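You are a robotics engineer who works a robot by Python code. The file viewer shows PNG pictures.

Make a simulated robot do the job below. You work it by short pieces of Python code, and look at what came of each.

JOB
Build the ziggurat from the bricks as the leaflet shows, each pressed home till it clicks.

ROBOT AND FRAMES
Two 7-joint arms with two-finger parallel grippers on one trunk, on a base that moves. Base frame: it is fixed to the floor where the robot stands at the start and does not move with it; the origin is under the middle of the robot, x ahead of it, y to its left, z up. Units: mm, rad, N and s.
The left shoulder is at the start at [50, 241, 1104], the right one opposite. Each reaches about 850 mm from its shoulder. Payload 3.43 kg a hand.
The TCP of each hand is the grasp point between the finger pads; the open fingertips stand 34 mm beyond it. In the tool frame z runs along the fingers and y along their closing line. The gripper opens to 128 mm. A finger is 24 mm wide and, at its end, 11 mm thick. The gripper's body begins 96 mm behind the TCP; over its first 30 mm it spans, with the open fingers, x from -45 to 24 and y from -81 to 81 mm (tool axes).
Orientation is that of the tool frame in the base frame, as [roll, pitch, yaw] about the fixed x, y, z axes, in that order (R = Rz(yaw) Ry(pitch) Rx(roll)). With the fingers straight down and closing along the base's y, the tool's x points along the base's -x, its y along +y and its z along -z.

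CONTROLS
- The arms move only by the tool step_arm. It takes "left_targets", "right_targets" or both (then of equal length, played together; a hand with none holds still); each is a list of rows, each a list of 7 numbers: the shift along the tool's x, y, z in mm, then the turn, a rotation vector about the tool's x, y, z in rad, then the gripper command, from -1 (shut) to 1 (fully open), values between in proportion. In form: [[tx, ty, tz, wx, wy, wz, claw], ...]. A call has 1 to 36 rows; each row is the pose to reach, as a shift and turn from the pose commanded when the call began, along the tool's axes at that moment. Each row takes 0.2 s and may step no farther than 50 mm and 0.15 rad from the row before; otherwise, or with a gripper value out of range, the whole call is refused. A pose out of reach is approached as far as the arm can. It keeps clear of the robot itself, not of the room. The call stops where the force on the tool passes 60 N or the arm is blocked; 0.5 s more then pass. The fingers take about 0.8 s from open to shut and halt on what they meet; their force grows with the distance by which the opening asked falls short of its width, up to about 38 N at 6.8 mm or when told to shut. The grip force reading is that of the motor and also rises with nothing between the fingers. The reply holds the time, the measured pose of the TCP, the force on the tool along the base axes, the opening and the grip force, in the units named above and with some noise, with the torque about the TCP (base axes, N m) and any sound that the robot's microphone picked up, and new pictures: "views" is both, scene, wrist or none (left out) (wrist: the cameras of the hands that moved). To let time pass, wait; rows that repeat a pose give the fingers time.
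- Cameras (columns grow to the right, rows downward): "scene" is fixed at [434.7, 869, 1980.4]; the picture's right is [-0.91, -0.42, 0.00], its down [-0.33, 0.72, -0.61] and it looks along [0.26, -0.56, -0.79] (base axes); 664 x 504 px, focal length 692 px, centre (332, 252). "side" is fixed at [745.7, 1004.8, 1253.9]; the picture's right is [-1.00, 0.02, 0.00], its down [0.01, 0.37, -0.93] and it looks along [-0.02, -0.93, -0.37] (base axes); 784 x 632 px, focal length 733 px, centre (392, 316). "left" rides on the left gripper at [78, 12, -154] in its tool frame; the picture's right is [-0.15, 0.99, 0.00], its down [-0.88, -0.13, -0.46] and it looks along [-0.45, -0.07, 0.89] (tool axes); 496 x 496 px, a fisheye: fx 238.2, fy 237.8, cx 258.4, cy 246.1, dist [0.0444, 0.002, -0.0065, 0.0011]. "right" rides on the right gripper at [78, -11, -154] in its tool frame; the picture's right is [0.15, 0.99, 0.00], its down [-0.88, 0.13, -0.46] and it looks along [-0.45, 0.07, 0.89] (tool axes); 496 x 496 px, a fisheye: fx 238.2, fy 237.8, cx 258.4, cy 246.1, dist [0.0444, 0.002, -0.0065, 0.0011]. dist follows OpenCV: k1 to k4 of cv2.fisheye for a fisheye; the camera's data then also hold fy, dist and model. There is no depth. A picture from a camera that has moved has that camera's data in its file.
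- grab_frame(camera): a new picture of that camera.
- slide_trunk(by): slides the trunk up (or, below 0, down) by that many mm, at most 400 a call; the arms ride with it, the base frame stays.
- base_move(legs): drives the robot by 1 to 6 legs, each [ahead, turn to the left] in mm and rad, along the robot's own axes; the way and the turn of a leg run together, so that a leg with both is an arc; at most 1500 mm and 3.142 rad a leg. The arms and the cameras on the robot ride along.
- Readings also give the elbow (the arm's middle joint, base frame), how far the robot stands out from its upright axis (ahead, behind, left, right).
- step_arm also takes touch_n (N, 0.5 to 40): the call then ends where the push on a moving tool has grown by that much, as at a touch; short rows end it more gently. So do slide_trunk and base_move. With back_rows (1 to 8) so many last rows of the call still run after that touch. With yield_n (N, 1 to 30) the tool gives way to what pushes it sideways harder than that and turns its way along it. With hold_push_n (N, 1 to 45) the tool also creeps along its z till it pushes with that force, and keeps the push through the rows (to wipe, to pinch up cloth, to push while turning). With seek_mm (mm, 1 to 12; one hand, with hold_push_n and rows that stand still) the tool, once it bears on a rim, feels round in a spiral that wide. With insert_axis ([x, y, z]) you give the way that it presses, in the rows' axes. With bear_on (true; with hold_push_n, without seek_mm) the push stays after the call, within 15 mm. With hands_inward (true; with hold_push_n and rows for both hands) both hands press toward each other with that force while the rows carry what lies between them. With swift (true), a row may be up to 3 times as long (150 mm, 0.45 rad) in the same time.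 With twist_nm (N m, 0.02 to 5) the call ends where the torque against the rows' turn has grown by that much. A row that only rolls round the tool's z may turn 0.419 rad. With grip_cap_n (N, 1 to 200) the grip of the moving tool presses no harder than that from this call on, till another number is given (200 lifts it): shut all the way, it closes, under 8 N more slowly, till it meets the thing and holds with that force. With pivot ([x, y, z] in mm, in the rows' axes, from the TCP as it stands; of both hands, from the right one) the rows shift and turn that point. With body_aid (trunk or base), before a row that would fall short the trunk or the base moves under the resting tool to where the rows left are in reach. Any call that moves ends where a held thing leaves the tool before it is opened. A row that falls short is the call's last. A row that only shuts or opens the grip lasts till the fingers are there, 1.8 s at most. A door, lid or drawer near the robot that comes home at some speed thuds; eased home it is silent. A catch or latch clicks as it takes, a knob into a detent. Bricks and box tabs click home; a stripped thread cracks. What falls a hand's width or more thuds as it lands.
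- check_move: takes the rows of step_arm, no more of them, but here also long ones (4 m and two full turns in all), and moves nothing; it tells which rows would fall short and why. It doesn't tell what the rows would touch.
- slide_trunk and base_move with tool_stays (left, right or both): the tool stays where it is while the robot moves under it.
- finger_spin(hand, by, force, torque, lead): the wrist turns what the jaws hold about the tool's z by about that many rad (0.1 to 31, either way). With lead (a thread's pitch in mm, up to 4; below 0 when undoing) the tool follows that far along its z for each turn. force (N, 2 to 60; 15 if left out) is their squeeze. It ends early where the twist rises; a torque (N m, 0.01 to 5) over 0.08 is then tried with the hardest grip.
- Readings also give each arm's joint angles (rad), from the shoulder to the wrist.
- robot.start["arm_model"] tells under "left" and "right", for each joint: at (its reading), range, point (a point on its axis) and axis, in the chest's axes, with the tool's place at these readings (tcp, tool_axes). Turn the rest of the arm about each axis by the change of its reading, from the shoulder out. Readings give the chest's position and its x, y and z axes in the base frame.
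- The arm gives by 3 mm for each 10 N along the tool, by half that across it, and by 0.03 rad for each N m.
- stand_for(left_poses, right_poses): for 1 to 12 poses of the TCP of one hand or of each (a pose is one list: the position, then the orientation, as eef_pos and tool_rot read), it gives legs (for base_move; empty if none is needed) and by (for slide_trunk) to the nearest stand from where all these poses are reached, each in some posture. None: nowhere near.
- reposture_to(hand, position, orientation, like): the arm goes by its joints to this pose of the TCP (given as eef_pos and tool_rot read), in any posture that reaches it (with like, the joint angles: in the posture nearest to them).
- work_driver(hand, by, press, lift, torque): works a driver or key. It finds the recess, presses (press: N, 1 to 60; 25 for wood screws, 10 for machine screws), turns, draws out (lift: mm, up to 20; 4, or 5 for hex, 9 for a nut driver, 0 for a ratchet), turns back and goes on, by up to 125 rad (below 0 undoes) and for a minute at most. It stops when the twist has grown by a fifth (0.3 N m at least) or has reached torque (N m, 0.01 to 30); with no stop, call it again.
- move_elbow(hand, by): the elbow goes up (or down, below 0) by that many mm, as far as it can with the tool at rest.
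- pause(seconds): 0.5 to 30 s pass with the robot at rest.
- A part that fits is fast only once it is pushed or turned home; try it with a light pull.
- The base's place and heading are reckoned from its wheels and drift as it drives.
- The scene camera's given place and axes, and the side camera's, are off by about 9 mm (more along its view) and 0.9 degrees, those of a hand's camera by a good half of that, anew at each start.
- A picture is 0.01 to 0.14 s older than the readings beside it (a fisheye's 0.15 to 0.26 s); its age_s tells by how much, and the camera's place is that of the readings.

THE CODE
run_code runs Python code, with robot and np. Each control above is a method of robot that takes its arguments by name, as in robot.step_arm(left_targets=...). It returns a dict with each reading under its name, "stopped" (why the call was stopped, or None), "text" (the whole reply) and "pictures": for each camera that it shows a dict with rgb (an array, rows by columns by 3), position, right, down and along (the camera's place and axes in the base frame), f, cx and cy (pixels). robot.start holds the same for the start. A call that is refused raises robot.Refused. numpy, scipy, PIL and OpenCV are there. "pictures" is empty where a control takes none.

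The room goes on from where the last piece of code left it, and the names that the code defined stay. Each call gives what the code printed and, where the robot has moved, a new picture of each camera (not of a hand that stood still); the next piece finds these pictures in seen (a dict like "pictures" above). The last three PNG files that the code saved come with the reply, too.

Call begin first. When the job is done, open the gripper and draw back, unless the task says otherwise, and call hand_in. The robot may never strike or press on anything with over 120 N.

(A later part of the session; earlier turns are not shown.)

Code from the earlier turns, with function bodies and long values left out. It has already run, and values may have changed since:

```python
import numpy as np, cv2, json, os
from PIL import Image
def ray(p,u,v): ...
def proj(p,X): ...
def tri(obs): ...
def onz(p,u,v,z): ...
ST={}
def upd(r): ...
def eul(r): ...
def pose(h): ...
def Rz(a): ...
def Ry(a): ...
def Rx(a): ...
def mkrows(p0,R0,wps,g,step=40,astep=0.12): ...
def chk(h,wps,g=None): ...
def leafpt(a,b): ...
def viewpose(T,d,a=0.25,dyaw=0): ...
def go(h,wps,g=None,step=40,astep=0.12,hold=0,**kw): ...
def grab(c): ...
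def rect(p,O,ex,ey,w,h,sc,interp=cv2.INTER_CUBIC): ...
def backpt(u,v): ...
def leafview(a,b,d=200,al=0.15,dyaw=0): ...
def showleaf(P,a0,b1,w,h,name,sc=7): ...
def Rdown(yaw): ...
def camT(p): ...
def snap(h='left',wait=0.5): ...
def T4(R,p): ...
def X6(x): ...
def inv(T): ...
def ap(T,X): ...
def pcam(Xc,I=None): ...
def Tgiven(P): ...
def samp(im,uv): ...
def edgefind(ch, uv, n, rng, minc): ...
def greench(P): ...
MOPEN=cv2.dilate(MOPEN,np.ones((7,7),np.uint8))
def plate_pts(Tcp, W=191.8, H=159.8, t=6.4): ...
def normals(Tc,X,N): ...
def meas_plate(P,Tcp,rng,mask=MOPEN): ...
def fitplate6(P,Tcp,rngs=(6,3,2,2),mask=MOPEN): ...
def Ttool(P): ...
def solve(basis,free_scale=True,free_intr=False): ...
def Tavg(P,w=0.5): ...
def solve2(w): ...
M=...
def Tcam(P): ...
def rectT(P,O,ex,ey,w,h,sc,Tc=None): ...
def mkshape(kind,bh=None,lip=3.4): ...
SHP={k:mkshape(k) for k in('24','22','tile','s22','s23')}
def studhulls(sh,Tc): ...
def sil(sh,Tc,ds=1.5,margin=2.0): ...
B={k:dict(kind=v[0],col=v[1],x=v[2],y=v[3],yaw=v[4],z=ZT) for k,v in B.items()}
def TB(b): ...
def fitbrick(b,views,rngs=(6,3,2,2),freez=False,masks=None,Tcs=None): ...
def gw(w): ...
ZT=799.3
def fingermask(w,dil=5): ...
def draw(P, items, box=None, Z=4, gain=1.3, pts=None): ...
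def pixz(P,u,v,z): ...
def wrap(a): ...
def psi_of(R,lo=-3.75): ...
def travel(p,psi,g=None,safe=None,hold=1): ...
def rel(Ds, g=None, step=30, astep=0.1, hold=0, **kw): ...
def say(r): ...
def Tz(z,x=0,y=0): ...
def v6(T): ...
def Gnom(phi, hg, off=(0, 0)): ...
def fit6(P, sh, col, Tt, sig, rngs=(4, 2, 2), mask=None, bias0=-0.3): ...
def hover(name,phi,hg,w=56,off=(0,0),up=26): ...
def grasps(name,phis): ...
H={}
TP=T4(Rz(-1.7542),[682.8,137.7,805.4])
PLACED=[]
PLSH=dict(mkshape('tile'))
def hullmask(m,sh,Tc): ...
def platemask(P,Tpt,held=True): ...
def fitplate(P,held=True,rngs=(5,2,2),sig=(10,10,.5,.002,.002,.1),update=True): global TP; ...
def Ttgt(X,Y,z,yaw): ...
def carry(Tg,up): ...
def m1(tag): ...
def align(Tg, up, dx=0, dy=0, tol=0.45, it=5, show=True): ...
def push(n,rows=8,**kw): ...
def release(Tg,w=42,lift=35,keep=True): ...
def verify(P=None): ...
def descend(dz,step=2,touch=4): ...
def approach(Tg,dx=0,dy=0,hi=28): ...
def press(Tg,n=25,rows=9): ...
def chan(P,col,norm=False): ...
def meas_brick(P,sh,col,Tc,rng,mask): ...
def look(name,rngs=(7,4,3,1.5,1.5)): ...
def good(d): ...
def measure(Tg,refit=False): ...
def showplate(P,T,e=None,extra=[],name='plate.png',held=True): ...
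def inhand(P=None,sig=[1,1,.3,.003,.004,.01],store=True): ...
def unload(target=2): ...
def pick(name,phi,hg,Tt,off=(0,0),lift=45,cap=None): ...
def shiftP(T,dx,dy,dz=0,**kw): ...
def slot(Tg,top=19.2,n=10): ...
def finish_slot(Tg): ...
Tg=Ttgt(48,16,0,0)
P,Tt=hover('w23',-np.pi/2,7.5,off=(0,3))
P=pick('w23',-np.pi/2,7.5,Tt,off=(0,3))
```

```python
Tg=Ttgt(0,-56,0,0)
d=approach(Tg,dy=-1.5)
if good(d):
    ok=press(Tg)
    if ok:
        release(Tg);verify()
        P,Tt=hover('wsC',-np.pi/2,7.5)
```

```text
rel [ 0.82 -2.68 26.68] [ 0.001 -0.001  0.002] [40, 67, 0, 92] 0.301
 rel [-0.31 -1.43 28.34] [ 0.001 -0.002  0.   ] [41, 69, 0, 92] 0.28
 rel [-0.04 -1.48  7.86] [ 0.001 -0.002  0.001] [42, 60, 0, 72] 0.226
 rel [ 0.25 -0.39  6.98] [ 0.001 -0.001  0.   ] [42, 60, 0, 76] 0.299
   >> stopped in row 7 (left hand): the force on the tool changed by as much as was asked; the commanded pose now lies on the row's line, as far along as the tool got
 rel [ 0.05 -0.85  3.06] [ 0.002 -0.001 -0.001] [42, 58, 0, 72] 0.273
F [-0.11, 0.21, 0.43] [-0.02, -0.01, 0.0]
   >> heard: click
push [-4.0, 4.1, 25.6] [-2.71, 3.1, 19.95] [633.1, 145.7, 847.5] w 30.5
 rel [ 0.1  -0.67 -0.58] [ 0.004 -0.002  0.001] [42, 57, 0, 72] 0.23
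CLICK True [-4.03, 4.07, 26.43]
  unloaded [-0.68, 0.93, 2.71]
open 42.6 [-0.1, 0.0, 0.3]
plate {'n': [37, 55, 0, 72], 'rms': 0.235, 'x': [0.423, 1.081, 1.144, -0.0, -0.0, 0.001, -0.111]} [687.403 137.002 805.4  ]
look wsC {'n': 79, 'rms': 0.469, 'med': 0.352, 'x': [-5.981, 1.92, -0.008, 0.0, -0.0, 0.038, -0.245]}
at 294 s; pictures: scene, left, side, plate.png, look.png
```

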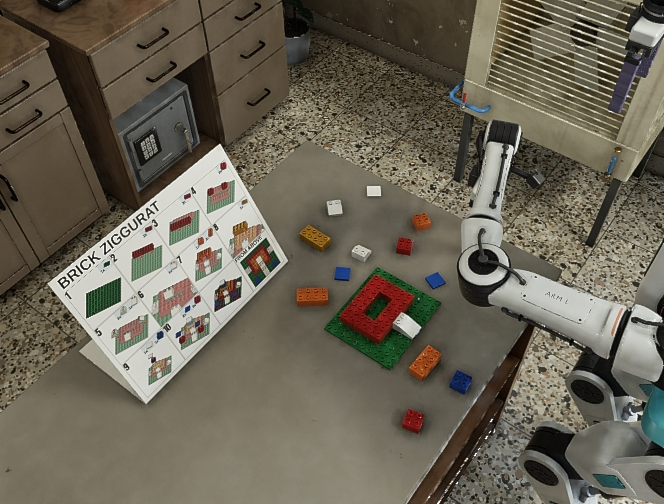

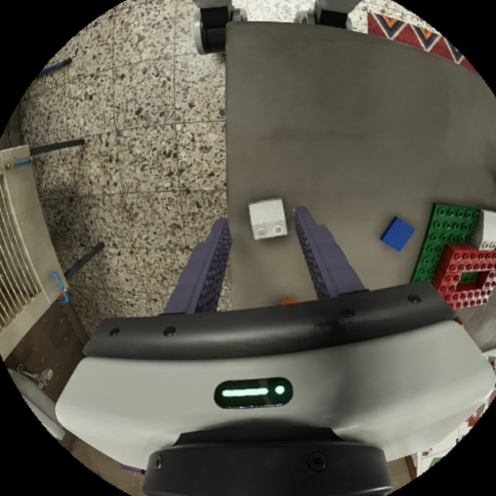

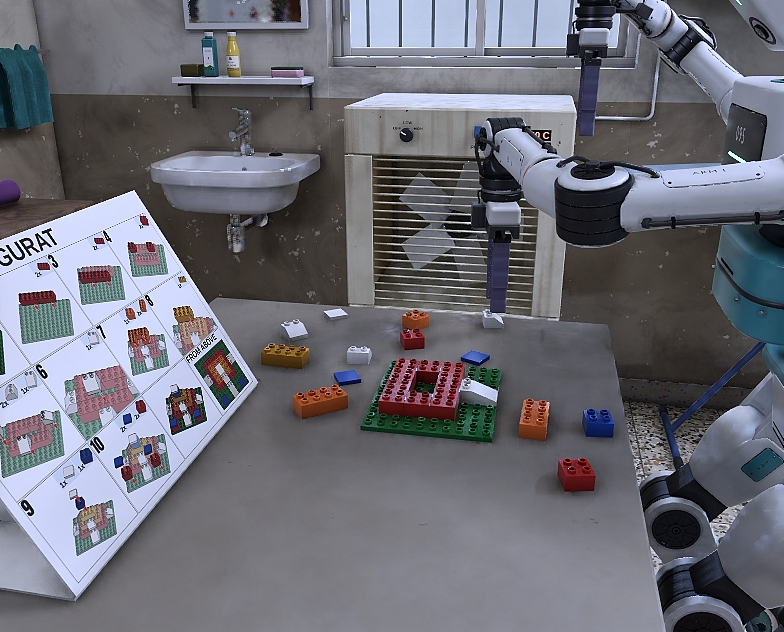

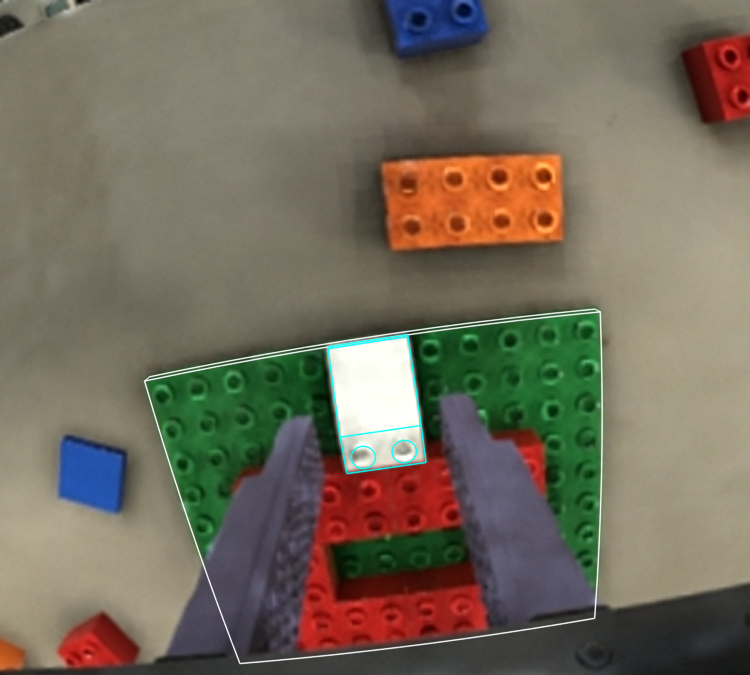

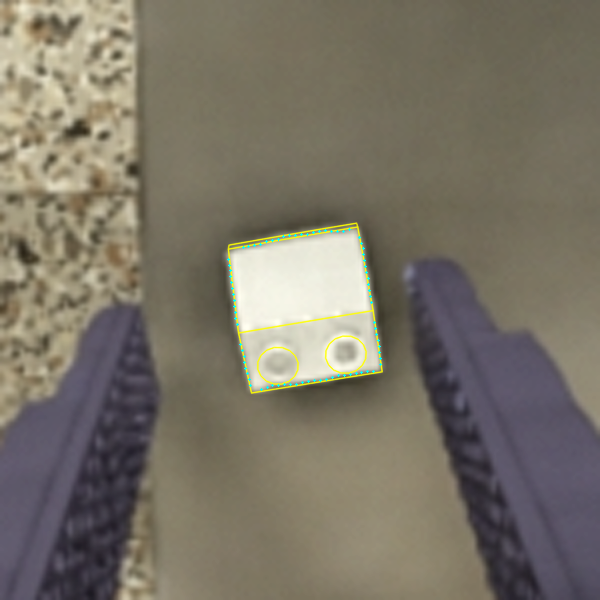

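```python
def approach(Tg,dx=0,dy=0,hi=28,fx=None,fy=None):
    fx=dx*.2 if fx is None else fx;fy=dy*.2 if fy is None else fy
    T=TP@Tz(hi,dx,dy)@Tg@inv(H['T']);travel(T[:3,3],psi_of(T[:3,:3]))
    T,d,w=align(Tg,hi,dx,dy,tol=.7,it=3,show=False)
    if d[2]>10:
        r=descend(d[2]-7.5,step=3)
        if r['stopped']: measure(Tg,refit=False);return False
    T,d,w=align(Tg,7,fx,fy,tol=.55,it=4,show=False)
    r=descend(d[2]+1,step=1,touch=3)
    T,d,w=measure(Tg,refit=False);print('F',ST['left_mean force'],ST['left_torque']);showplate(H['P'],T,H['e'])
    return d
def good(d,lim=1.2): return d is not False and np.hypot(d[0],d[1])<lim and d[2]<5.2
P=pick('wsC',-np.pi/2,7.5,Tt)
Tg=Ttgt(80,16,0,np.pi/2)
d=approach(Tg,dx=2,fx=.7)
if good(d):
    ok=press(Tg)
    if ok:
        release(Tg);verify()
print(B['wsB'],chk('left',[((TB(B['wsB'])@Gnom(np.pi/2,34))[:3,3],Rdown(-1.65))]))
```

```text
down 90 0.671 err [-0.193  0.69   0.73   0.003  0.004 -0.007] F [-0.7, -0.9, -0.7]
grip 30.4 37.9 [0.7, -0.1, -0.1]
inhand 43 0.358 off [-0.11   0.746  0.746 -0.     0.004 -0.013] w 30.4
 rel [ 1.46  3.64 26.3 ] [-0.001 -0.002  0.001] [76, 0, 13, 37] 0.195
 rel [ 2.61  0.17 28.11] [-0.002 -0.002  0.   ] [76, 0, 14, 38] 0.231
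 rel [2.03 0.03 7.85] [-0.001 -0.002  0.   ] [55, 0, 15, 36] 0.173
 rel [0.88 0.26 7.33] [-0.001 -0.002  0.   ] [61, 0, 16, 35] 0.245
   >> stopped in row 7 (left hand): the force on the tool changed by as much as was asked; the commanded pose now lies on the row's line, as far along as the tool got
 rel [1.49 0.1  3.67] [-0.001 -0.001  0.   ] [56, 0, 16, 35] 0.212
F [0.08, -0.17, -0.27] [0.02, 0.0, 0.01]
{'kind': 's22', 'col': 'white', 'x': np.float64(792.1316287191742), 'y': np.float64(4.222509228616616), 'yaw': np.float64(-0.07773190811252477), 'z': 799.3, 'rms': 0.6562019475858238, 'n': 556, 'bias': np.float64(0.1480390870458969)} left hand would fall short: row 2 (row 2: the arm is stretched; short by 10.0 mm and 0.209 rad; no clear posture reaches the last pose from here; it does with the base 100.0 mm ahead and 0.0 to the left; it does with the tool turned by [-0.017, -0.262, 0.0] rad about the base axes; with body_aid the robot looks for a place from which the rows are in reach)
at 309 s; pictures: scene, left, side, hand.png, plate.png
```

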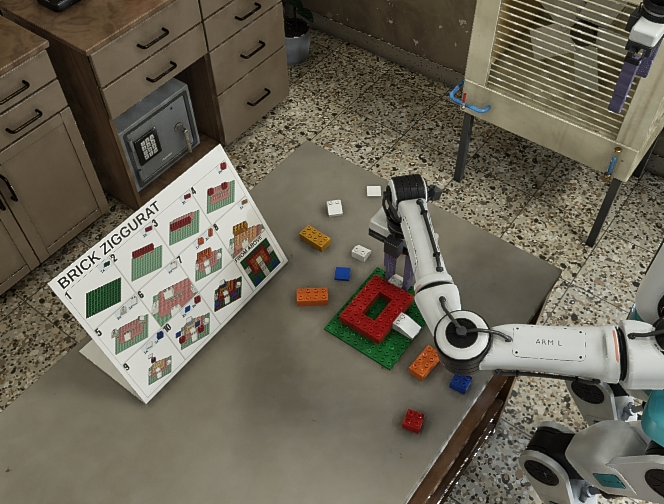

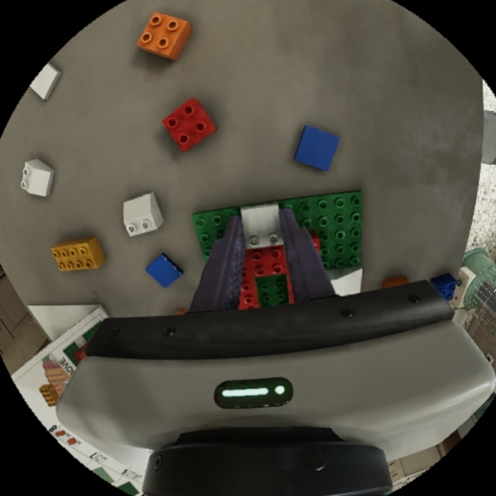

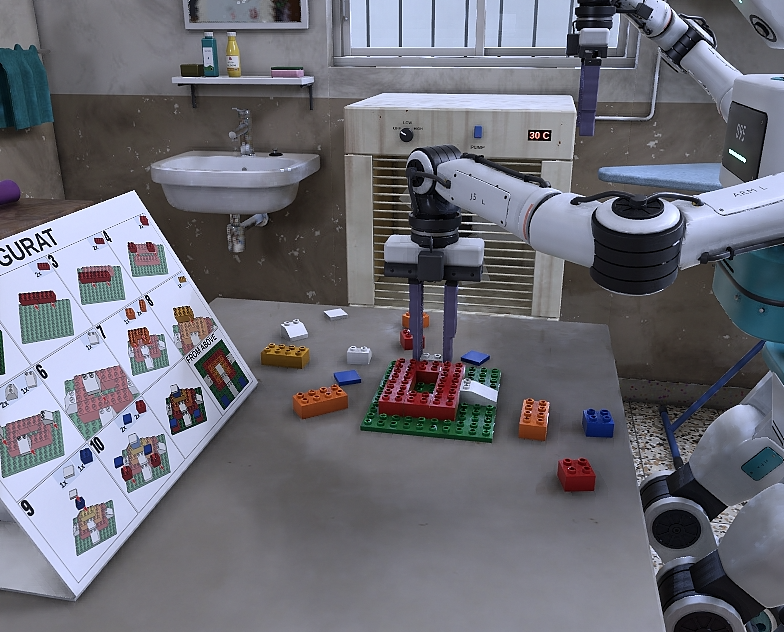

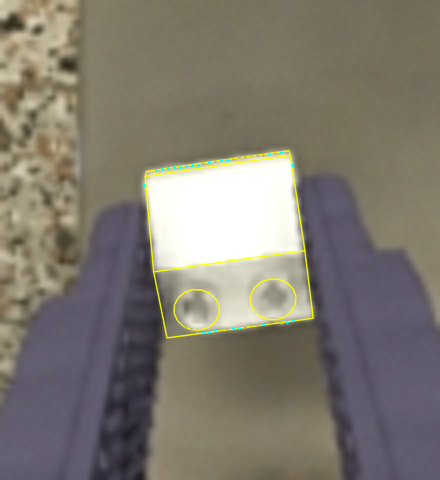

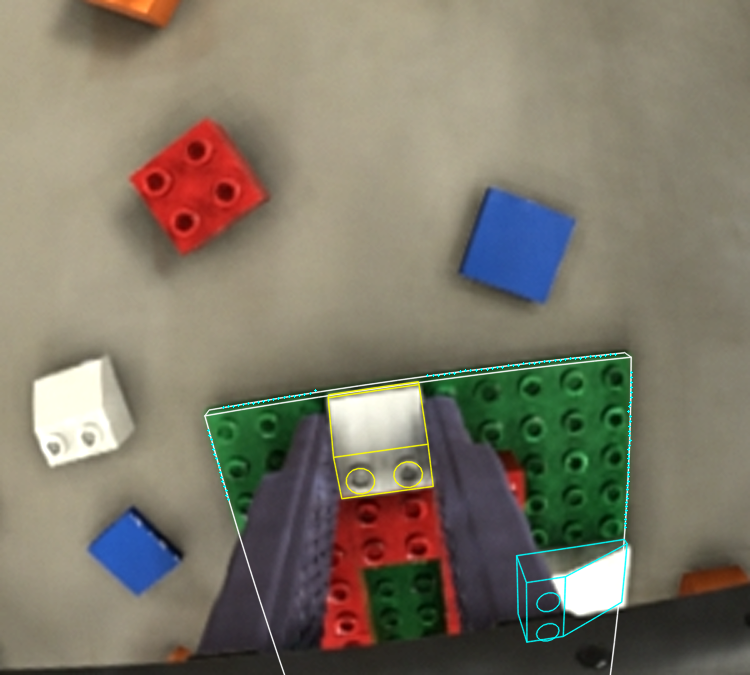

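```python
T=H['Tp'];P=H['P'];Mi=inv(M)
items=[(dict(PLSH,studs=np.array([q for q in PLSH['studs'] if q[0]>60 and abs(q[1]-16)>30])),Mi@T,(255,255,255))]+[(sh,Mi@T@Tb,(0,255,255)) for nm,sh,col,Tb in PLACED if nm=='r22c']+[(H['sh'],Mi@H['T'],(255,255,0))]
Image.fromarray(draw(P,items,box=(190,180,170,115),Z=7,gain=1.4)).save('a.png')
```

```text
at 309 s; pictures: a.png
```

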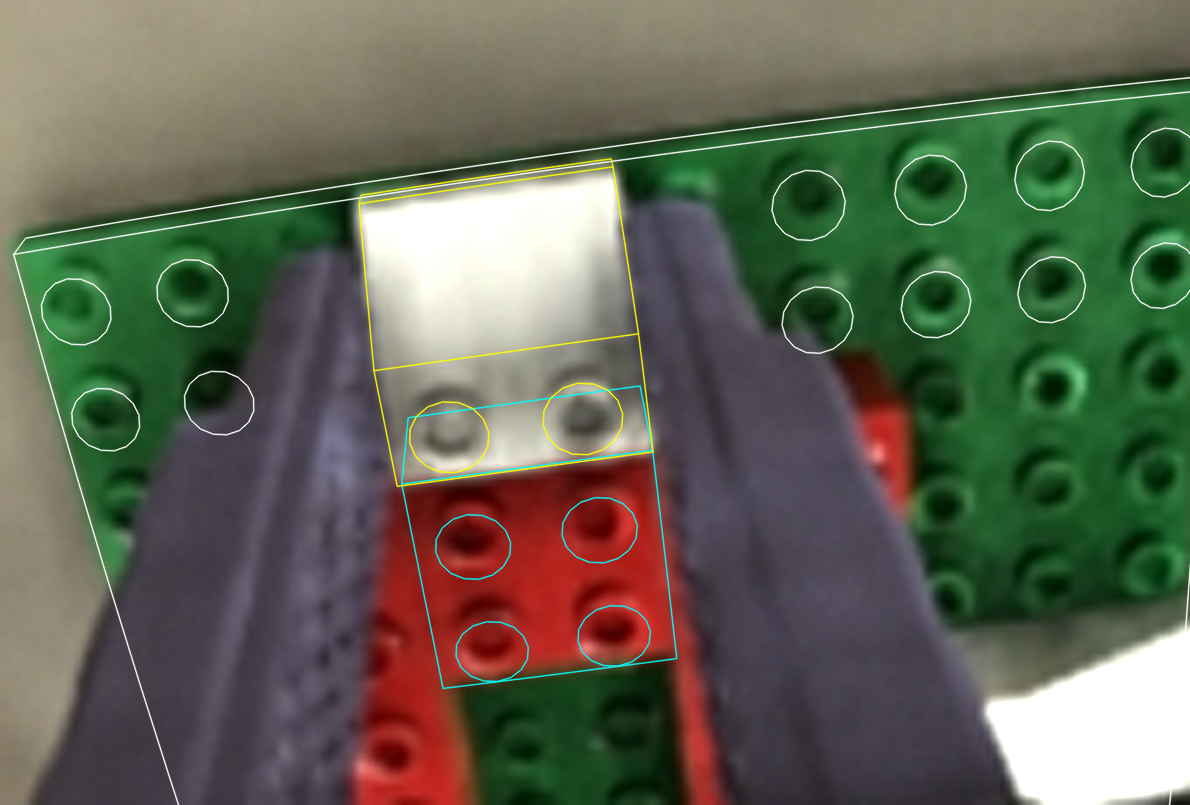

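```python
ok=press(Tg)
if ok:
    release(Tg);verify()
    r=go('left',[(np.array([640,130,930.]),Rdown(0.6))])
    for k in('wsB','wsA','yellow','wtile','o24a','btileA','o22','b22','o24b','r22d','r22a','btileB'): print(k,round(B[k]['x']),round(B[k]['y']))
    print(ST['robot x, y, heading'],ST['chest position'],ST['trunk travel left (down, up)'])
```

```text
>> heard: click
push [-2.0, 3.6, 24.2] [-1.41, 2.08, 19.33] [686.6, 53.8, 847.6] w 30.4
 rel [ 1.34  0.17 -0.15] [-0.    -0.001  0.001] [56, 0, 16, 35] 0.182
CLICK True [-2.0, 3.53, 25.05]
  unloaded [0.59, 0.88, 3.72]
open 42.4 [0.0, -0.3, 0.3]
plate {'n': [55, 0, 13, 35], 'rms': 0.164, 'x': [0.135, -0.34, 0.303, -0.0, -0.0, 0.002, -0.208]} [683.483 136.66  805.4  ]
wsB 792 4
wsA 906 -93
yellow 901 13
wtile 843 -180
o24a 837 157
btileA 807 72
o22 703 -131
b22 494 218
o24b 569 207
r22d 547 329
r22a 712 -48
btileB 619 7
[109.0, -24.1, -0.2] [108.2, -22.0, 1101.9] [-277.0, 124.0]
at 318 s; pictures: scene, left, side, plate.png
```

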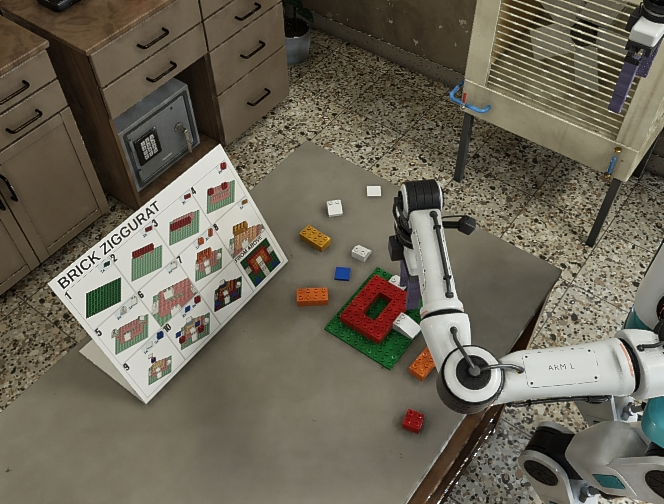

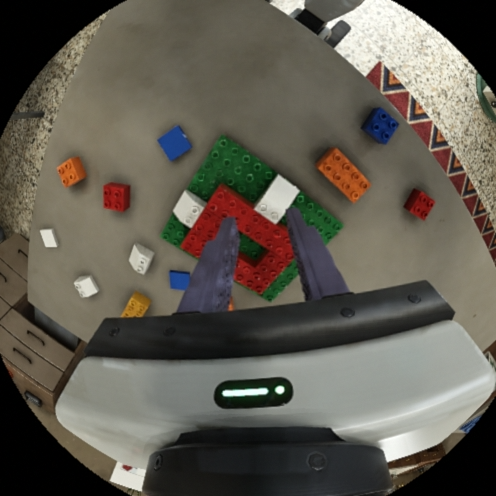

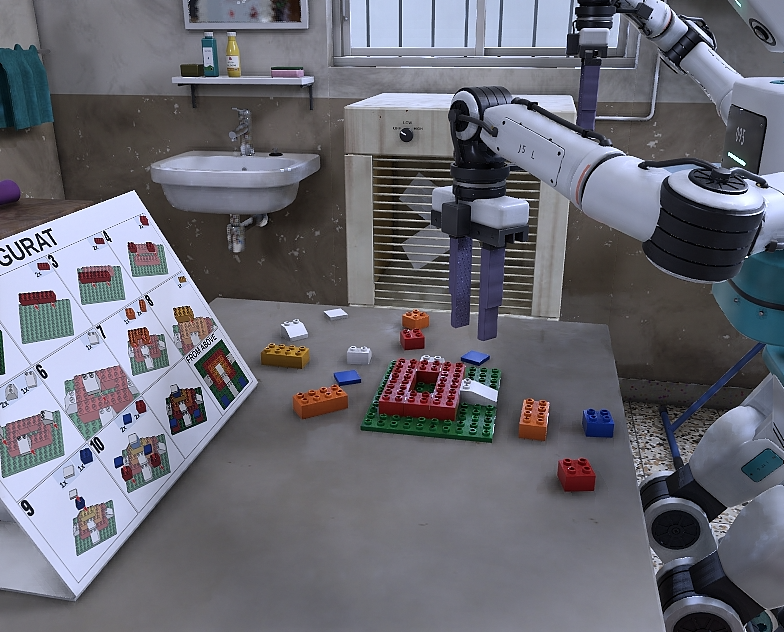

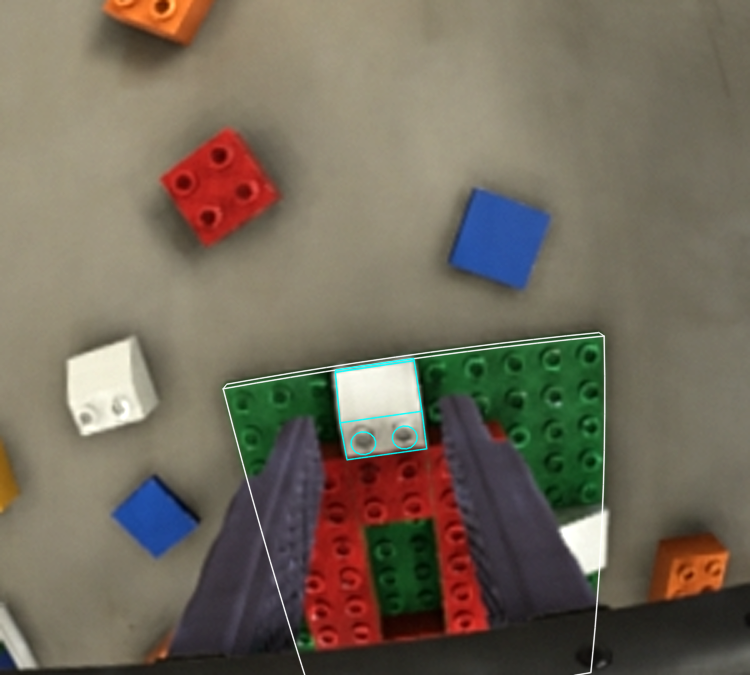

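```python
def meas_plate(P,Tcp,rng,mask=MOPEN):
    X,N=plate_pts(Tcp);uv,n=normals(Tcp,X,N)
    ok=(uv[:,0]>8)&(uv[:,0]<487)&(uv[:,1]>8)&(uv[:,1]<487);X,N,uv,n=X[ok],N[ok],uv[ok],n[ok]
    g=greench(P);d=edgefind(g,uv,n,rng,15)
    low=X[:,2]<-1
    if low.any():
        gn=g/(P['rgb'].astype(float).sum(-1)+15)*200
        d[low]=edgefind(gn,uv[low],n[low],rng,15)
    e=uv+n*np.nan_to_num(d)[:,None]
    ok=~np.isnan(d)&(mask[np.clip(e[:,1].round().astype(int),0,495),np.clip(e[:,0].round().astype(int),0,495)]==0)
    return X[ok],N[ok],e[ok],n[ok]
Told=T;Tn,info,e=fitplate(P,held=False,update=False);print('edge fix',v6(inv(Told)@Tn),info)
Pn=snap()
for uv in [(243,1),(300,20),(368,75),(410,125),(460,205)]: print(pixz(Pn,*uv,ZT))
r=go('left',[(np.array([490,20,930.]),Rdown(1.37))]);Pk=snap()
r=go('left',[(np.array([490,110,930.]),Rdown(1.37))]);Pk2=snap()
Image.fromarray(np.hstack([cv2.resize(q['rgb'][:300,230:],None,fx=2.5,fy=2.5,interpolation=cv2.INTER_CUBIC) for q in(Pk,Pk2)])).save('a.png')
print(ST['chest position'])
```

```text
edge fix [ 0.841 -0.068 -0.014  0.     0.     0.001] {'n': [56, 0, 16, 36], 'rms': 0.221, 'x': [-0.052, 0.199, 0.735, -0.0, -0.001, 0.0, -0.17]}
[430.921   4.88  799.3  ]
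[424.708  73.61  799.3  ]
[442.008 173.918 799.3  ]
[461.377 254.844 799.3  ]
[498.224 408.753 799.3  ]
[107.7, -21.7, 1103.3]
at 323 s; pictures: scene, left, side, a.png
```

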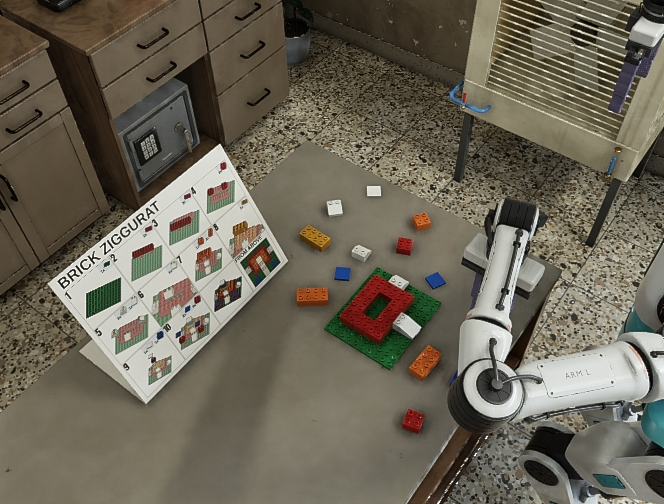

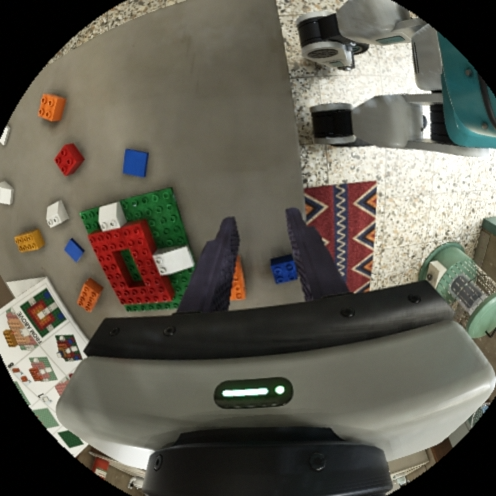

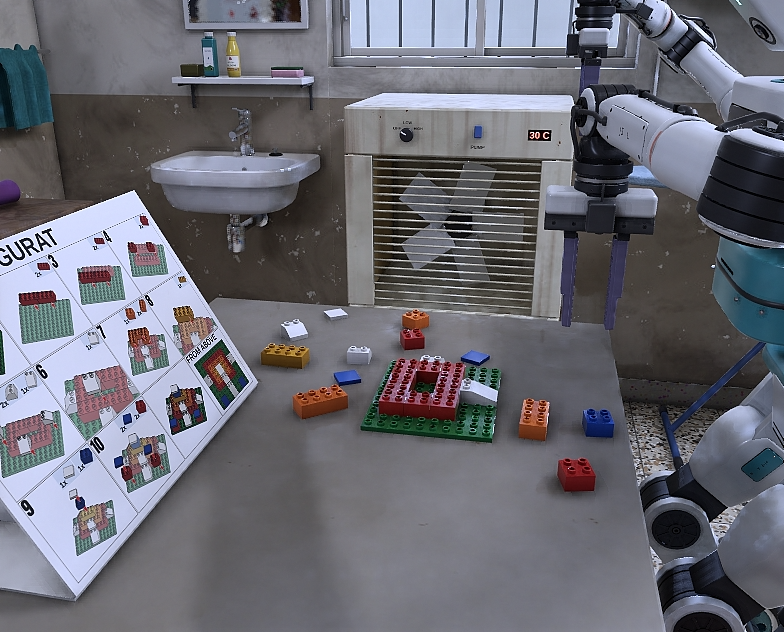

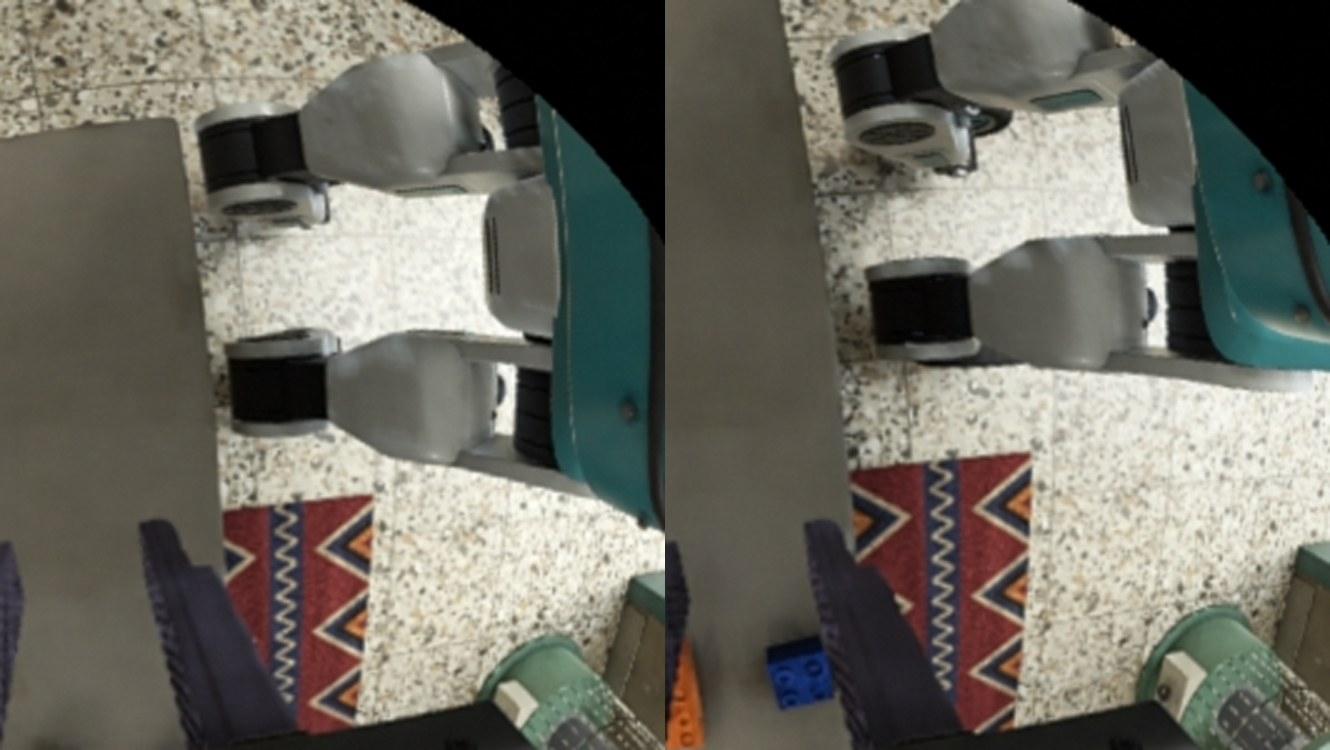

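```python
def cp(P):
    T=Tcam(P);return dict(P,position=T[:3,3],right=T[:3,0],down=T[:3,1],along=T[:3,2])
f1=lambda u,v:(cp(Pk),230+u/2.5,v/2.5);f2=lambda u,v:(cp(Pk2),230+(u-665)/2.5,v/2.5)
c0=np.array(ST['robot x, y, heading'][:2]+[0])
for a,b in[((232,428),(875,355)),((226,350),(866,270)),((196,120),(834,45))]:
    X,rs=tri([f1(*a),f2(*b)]);q=Rz(.2)@(X-c0);print('knee',X,rs,q,np.hypot(*q[:2]))
for f,uv in[(f1,(177,118)),(f1,(200,300)),(f1,(222,510)),(f2,(808,150)),(f2,(850,470))]:
    q=f(*uv);X=onz(*q,ZT);print('edge',X,Rz(.2)@(X-c0))
```

```text
knee [324.612 115.361 385.457] [0.7, 0.7] [183.608 179.517 385.457] 256.7842287340639
knee [314.716  19.438 423.889] [0.2, 0.2] [192.965  83.539 423.889] 210.2723193525532
knee [ 266.313 -230.597  427.793] [1.7, 1.7] [ 195.202 -171.128  427.793] 259.59287651737355
edge [ 386.33  -135.014  799.3  ] [293.837 -53.606 799.3  ]
edge [403.981 -49.285 799.3  ] [294.104  33.921 799.3  ]
edge [421.856  53.887 799.3  ] [291.126 138.588 799.3  ]
edge [405.929 -33.506 799.3  ] [292.879  49.772 799.3  ]
edge [434.087 118.455 799.3  ] [290.286 204.299 799.3  ]
at 323 s; pictures: none, as the robot has not moved
```

```python
r=go('left',[(np.array([560,260,940.]),Rdown(0.6))])
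r=upd(robot.slide_trunk(by=30));say(r)
r=upd(robot.base_move(legs=[[0,-0.85]]));say(r);print(ST['robot x, y, heading'],ST['chest position'],ST['left_eef_pos'],r['stopped'])
TPold=TP.copy()
travel([730,130,950],-0.2)
P=snap();T,info,e=fitplate(P,held=False,rngs=(14,8,4,2,2),sig=(30,30,.5,.002,.002,.1));print(info,TP[:3,3]);showplate(P,T,e,held=False)
print(ST['left_joint angles'],ST['left_elbow'])
```

```text
[106.8, -22.7, -1.042] [108.2, -22.8, 1131.1] [619.4, -175.2, 969.6] None
{'n': [52, 76, 55, 71], 'rms': 0.163, 'x': [-0.886, 1.927, 0.303, 0.0, -0.0, 0.001, -0.191]} [685.535 137.197 805.4  ]
[1.602, 2.136, -1.419, 1.855, 1.602, -1.751, 0.571] [500.8, 321.0, 1130.5]
at 331 s; pictures: scene, right, left, side, plate.png
```

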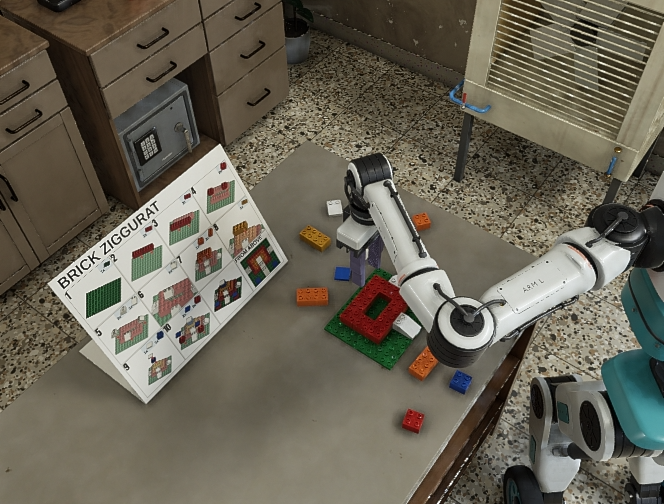

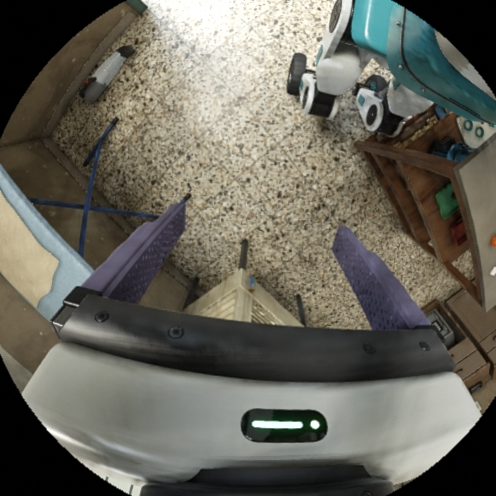

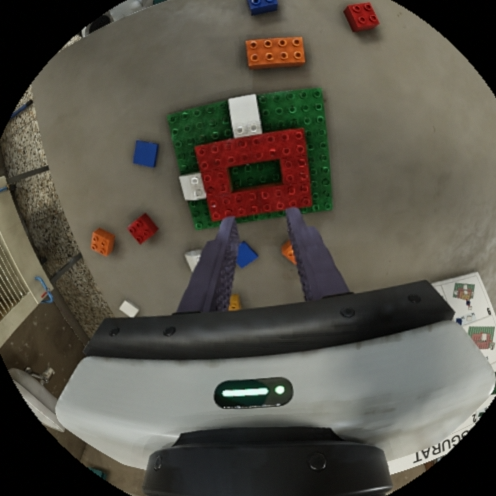

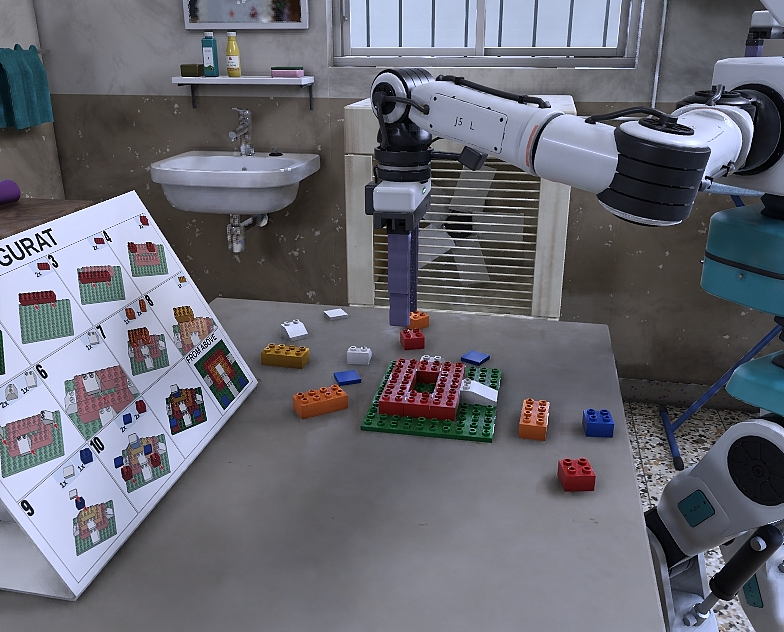

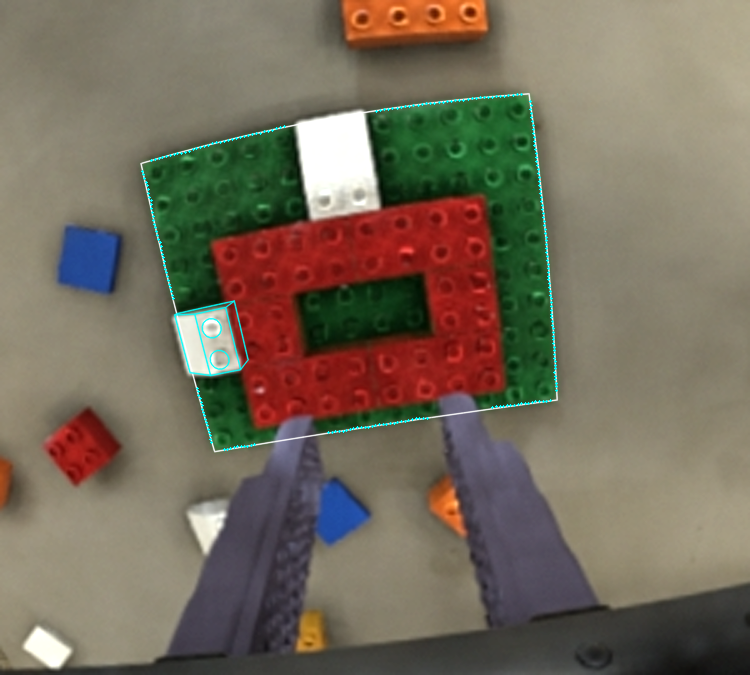

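```python
SAFE=905
P,Tt=hover('wsB',np.pi/2,7.5)
Tg=Ttgt(-80,16,0,-np.pi/2)
T=TP@Tg@Gnom(np.pi/2,7.5)
print(chk('left',[(np.array([750,100,905.]),Rdown(-.1)),(T[:3,3]+[0,0,50],T[:3,:3]),(T[:3,3],T[:3,:3])]))
```

```text
look wsB {'n': 68, 'rms': 0.33, 'med': 0.312, 'x': [-0.605, 3.547, 0.11, -0.0, 0.0, -0.025, 0.161]}
every row is in reach
at 335 s; pictures: scene, left, side, look.png
```

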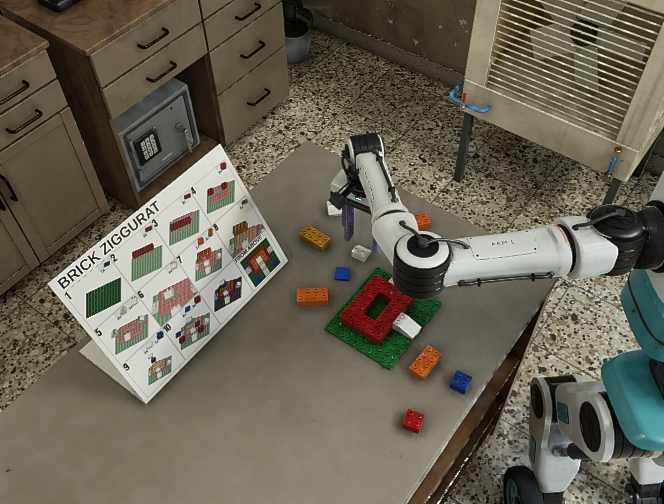

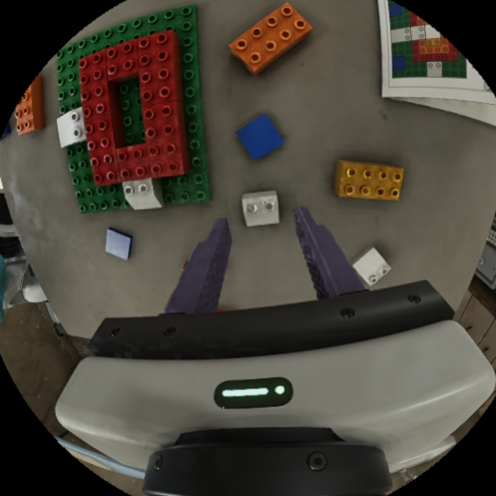

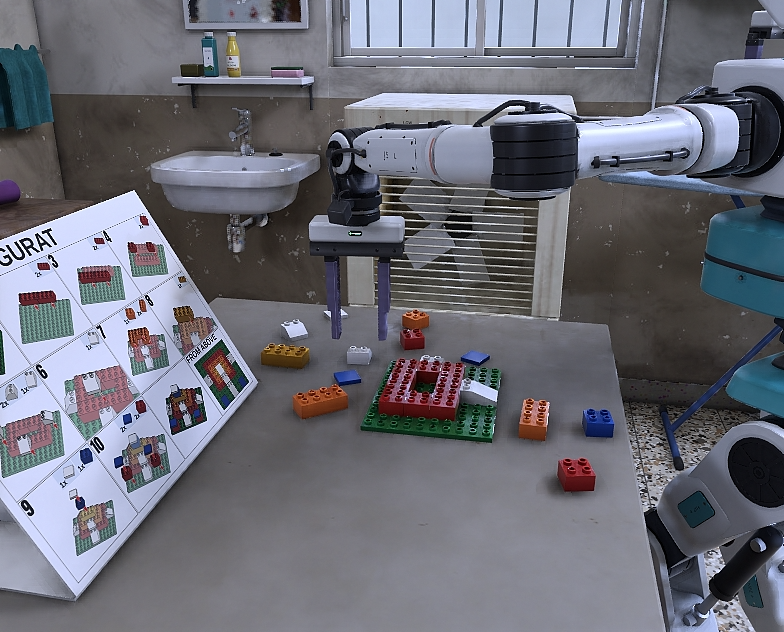

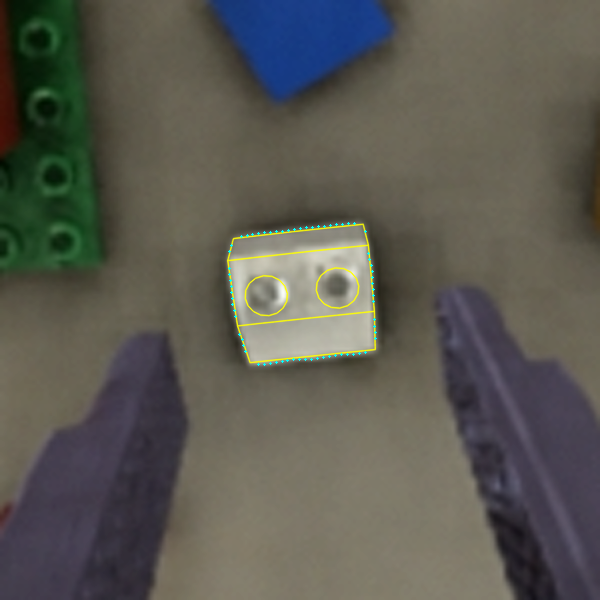

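```python
res={}
for lip in(3.4,4.4,5.4,6.4):
    T1,info,e=fit6(P,mkshape('s22',lip=lip),'white',Tt,[3,3,.4,.002,.002,.1],bias0=0);res[lip]=info['rms'];print(lip,info)
lip=min(res,key=res.get);SHP['s22']=mkshape('s22',lip=lip)
P,Tt=look('wsB')
P=pick('wsB',np.pi/2,7.5,Tt)
d=approach(Tg,dx=-1.5)
if good(d):
    ok=press(Tg)
    if ok:
        release(Tg);verify()
```

```text
3.4 {'n': 68, 'rms': 0.277, 'med': 0.233, 'x': [0.006, 0.002, 0.061, -0.0, 0.0, 0.0, 0.25]}
4.4 {'n': 69, 'rms': 0.19, 'med': 0.153, 'x': [0.021, 0.171, 0.044, -0.0, 0.0, 0.002, 0.179]}
5.4 {'n': 70, 'rms': 0.128, 'med': 0.087, 'x': [0.024, 0.349, 0.024, -0.0, 0.0, 0.003, 0.098]}
6.4 {'n': 70, 'rms': 0.124, 'med': 0.086, 'x': [0.028, 0.528, 0.002, 0.0, 0.0, 0.003, 0.013]}
look wsB {'n': 70, 'rms': 0.149, 'med': 0.065, 'x': [0.03, 0.488, 0.061, -0.0, 0.0, 0.003, -0.055]}
down 78 0.138 err [ 1.847  0.971  0.323  0.004 -0.004 -0.012] F [0.2, -0.1, -0.6]
grip 30.2 38.4 [0.4, 0.1, 0.3]
inhand 42 0.177 off [ 0.624  0.76   0.269  0.    -0.003 -0.013] w 30.2
 rel [-1.19 -0.55 28.77] [ 0.003  0.002 -0.001] [56, 29, 92, 73] 0.191
 rel [-1.76 -0.51  8.09] [ 0.003  0.001 -0.001] [56, 24, 92, 73] 0.2
 rel [ 0.09 -0.32  6.58] [ 0.003  0.001 -0.001] [56, 22, 92, 73] 0.183
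   >> stopped in row 5 (left hand): the force on the tool changed by as much as was asked; the commanded pose now lies on the row's line, as far along as the tool got
 rel [0.3  0.03 3.91] [ 0.003  0.002 -0.004] [56, 23, 92, 72] 0.23
F [0.16, 0.04, 0.13] [-0.01, -0.04, -0.02]
   >> heard: click
push [-0.4, 2.5, 23.2] [-0.85, 2.18, 19.4] [717.2, 212.4, 849.5] w 30.2
 rel [0.26 0.15 0.63] [-0.004  0.002 -0.004] [56, 23, 92, 73] 0.207
CLICK True [-1.33, 2.43, 23.27]
  unloaded [-0.06, -0.26, -0.4]
open 42.4 [-0.7, 0.2, 0.2]
plate {'n': [55, 26, 92, 73], 'rms': 0.205, 'x': [-0.517, 1.335, 0.082, 0.0, 0.001, 0.005, -0.231]} [686.833 136.573 805.4  ]
at 359 s; pictures: scene, left, side, look.png, hand.png, plate.png
```

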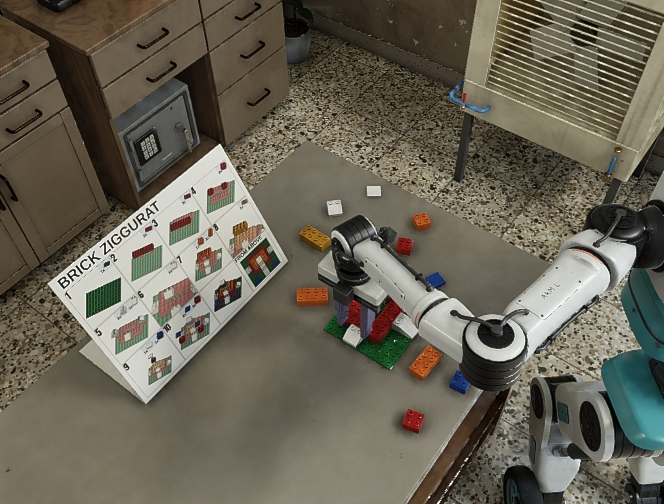

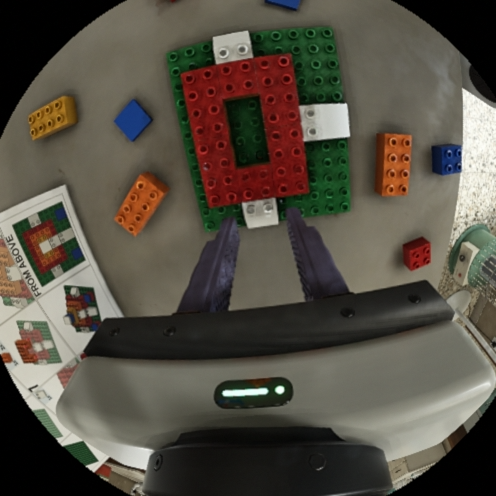

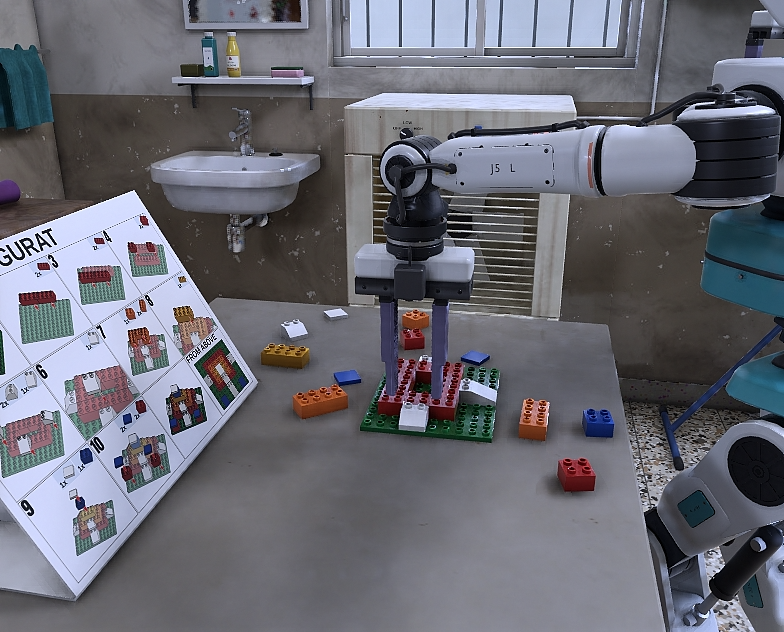

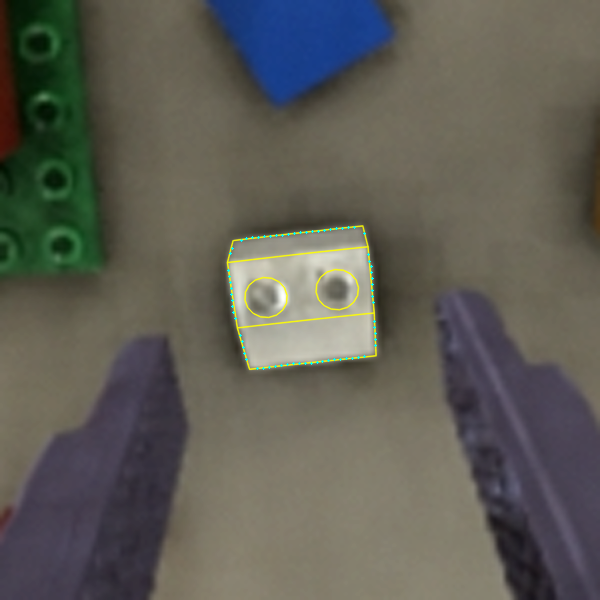

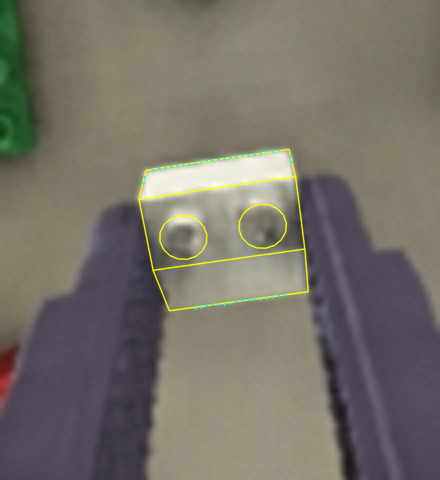

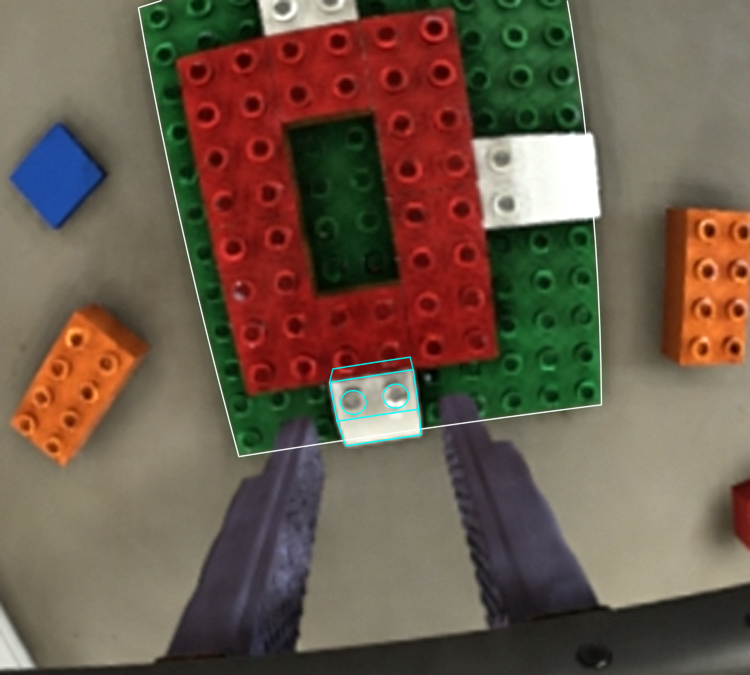

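```python
SAFE=915
B['wsA']['y']+=4;B['wsA']['x']-=3
P,Tt=hover('wsA',-np.pi/2,7.5)
print(ST['left_joint angles'],ST['chest position'])
```

```text
look wsA {'n': 78, 'rms': 0.497, 'med': 0.437, 'x': [-1.611, -6.56, -0.033, 0.0, -0.0, -0.002, -0.31]}
[1.365, 1.162, -1.319, 0.766, 1.47, -1.559, -0.311] [108.0, -22.3, 1134.0]
at 364 s; pictures: scene, left, side, look.png
```

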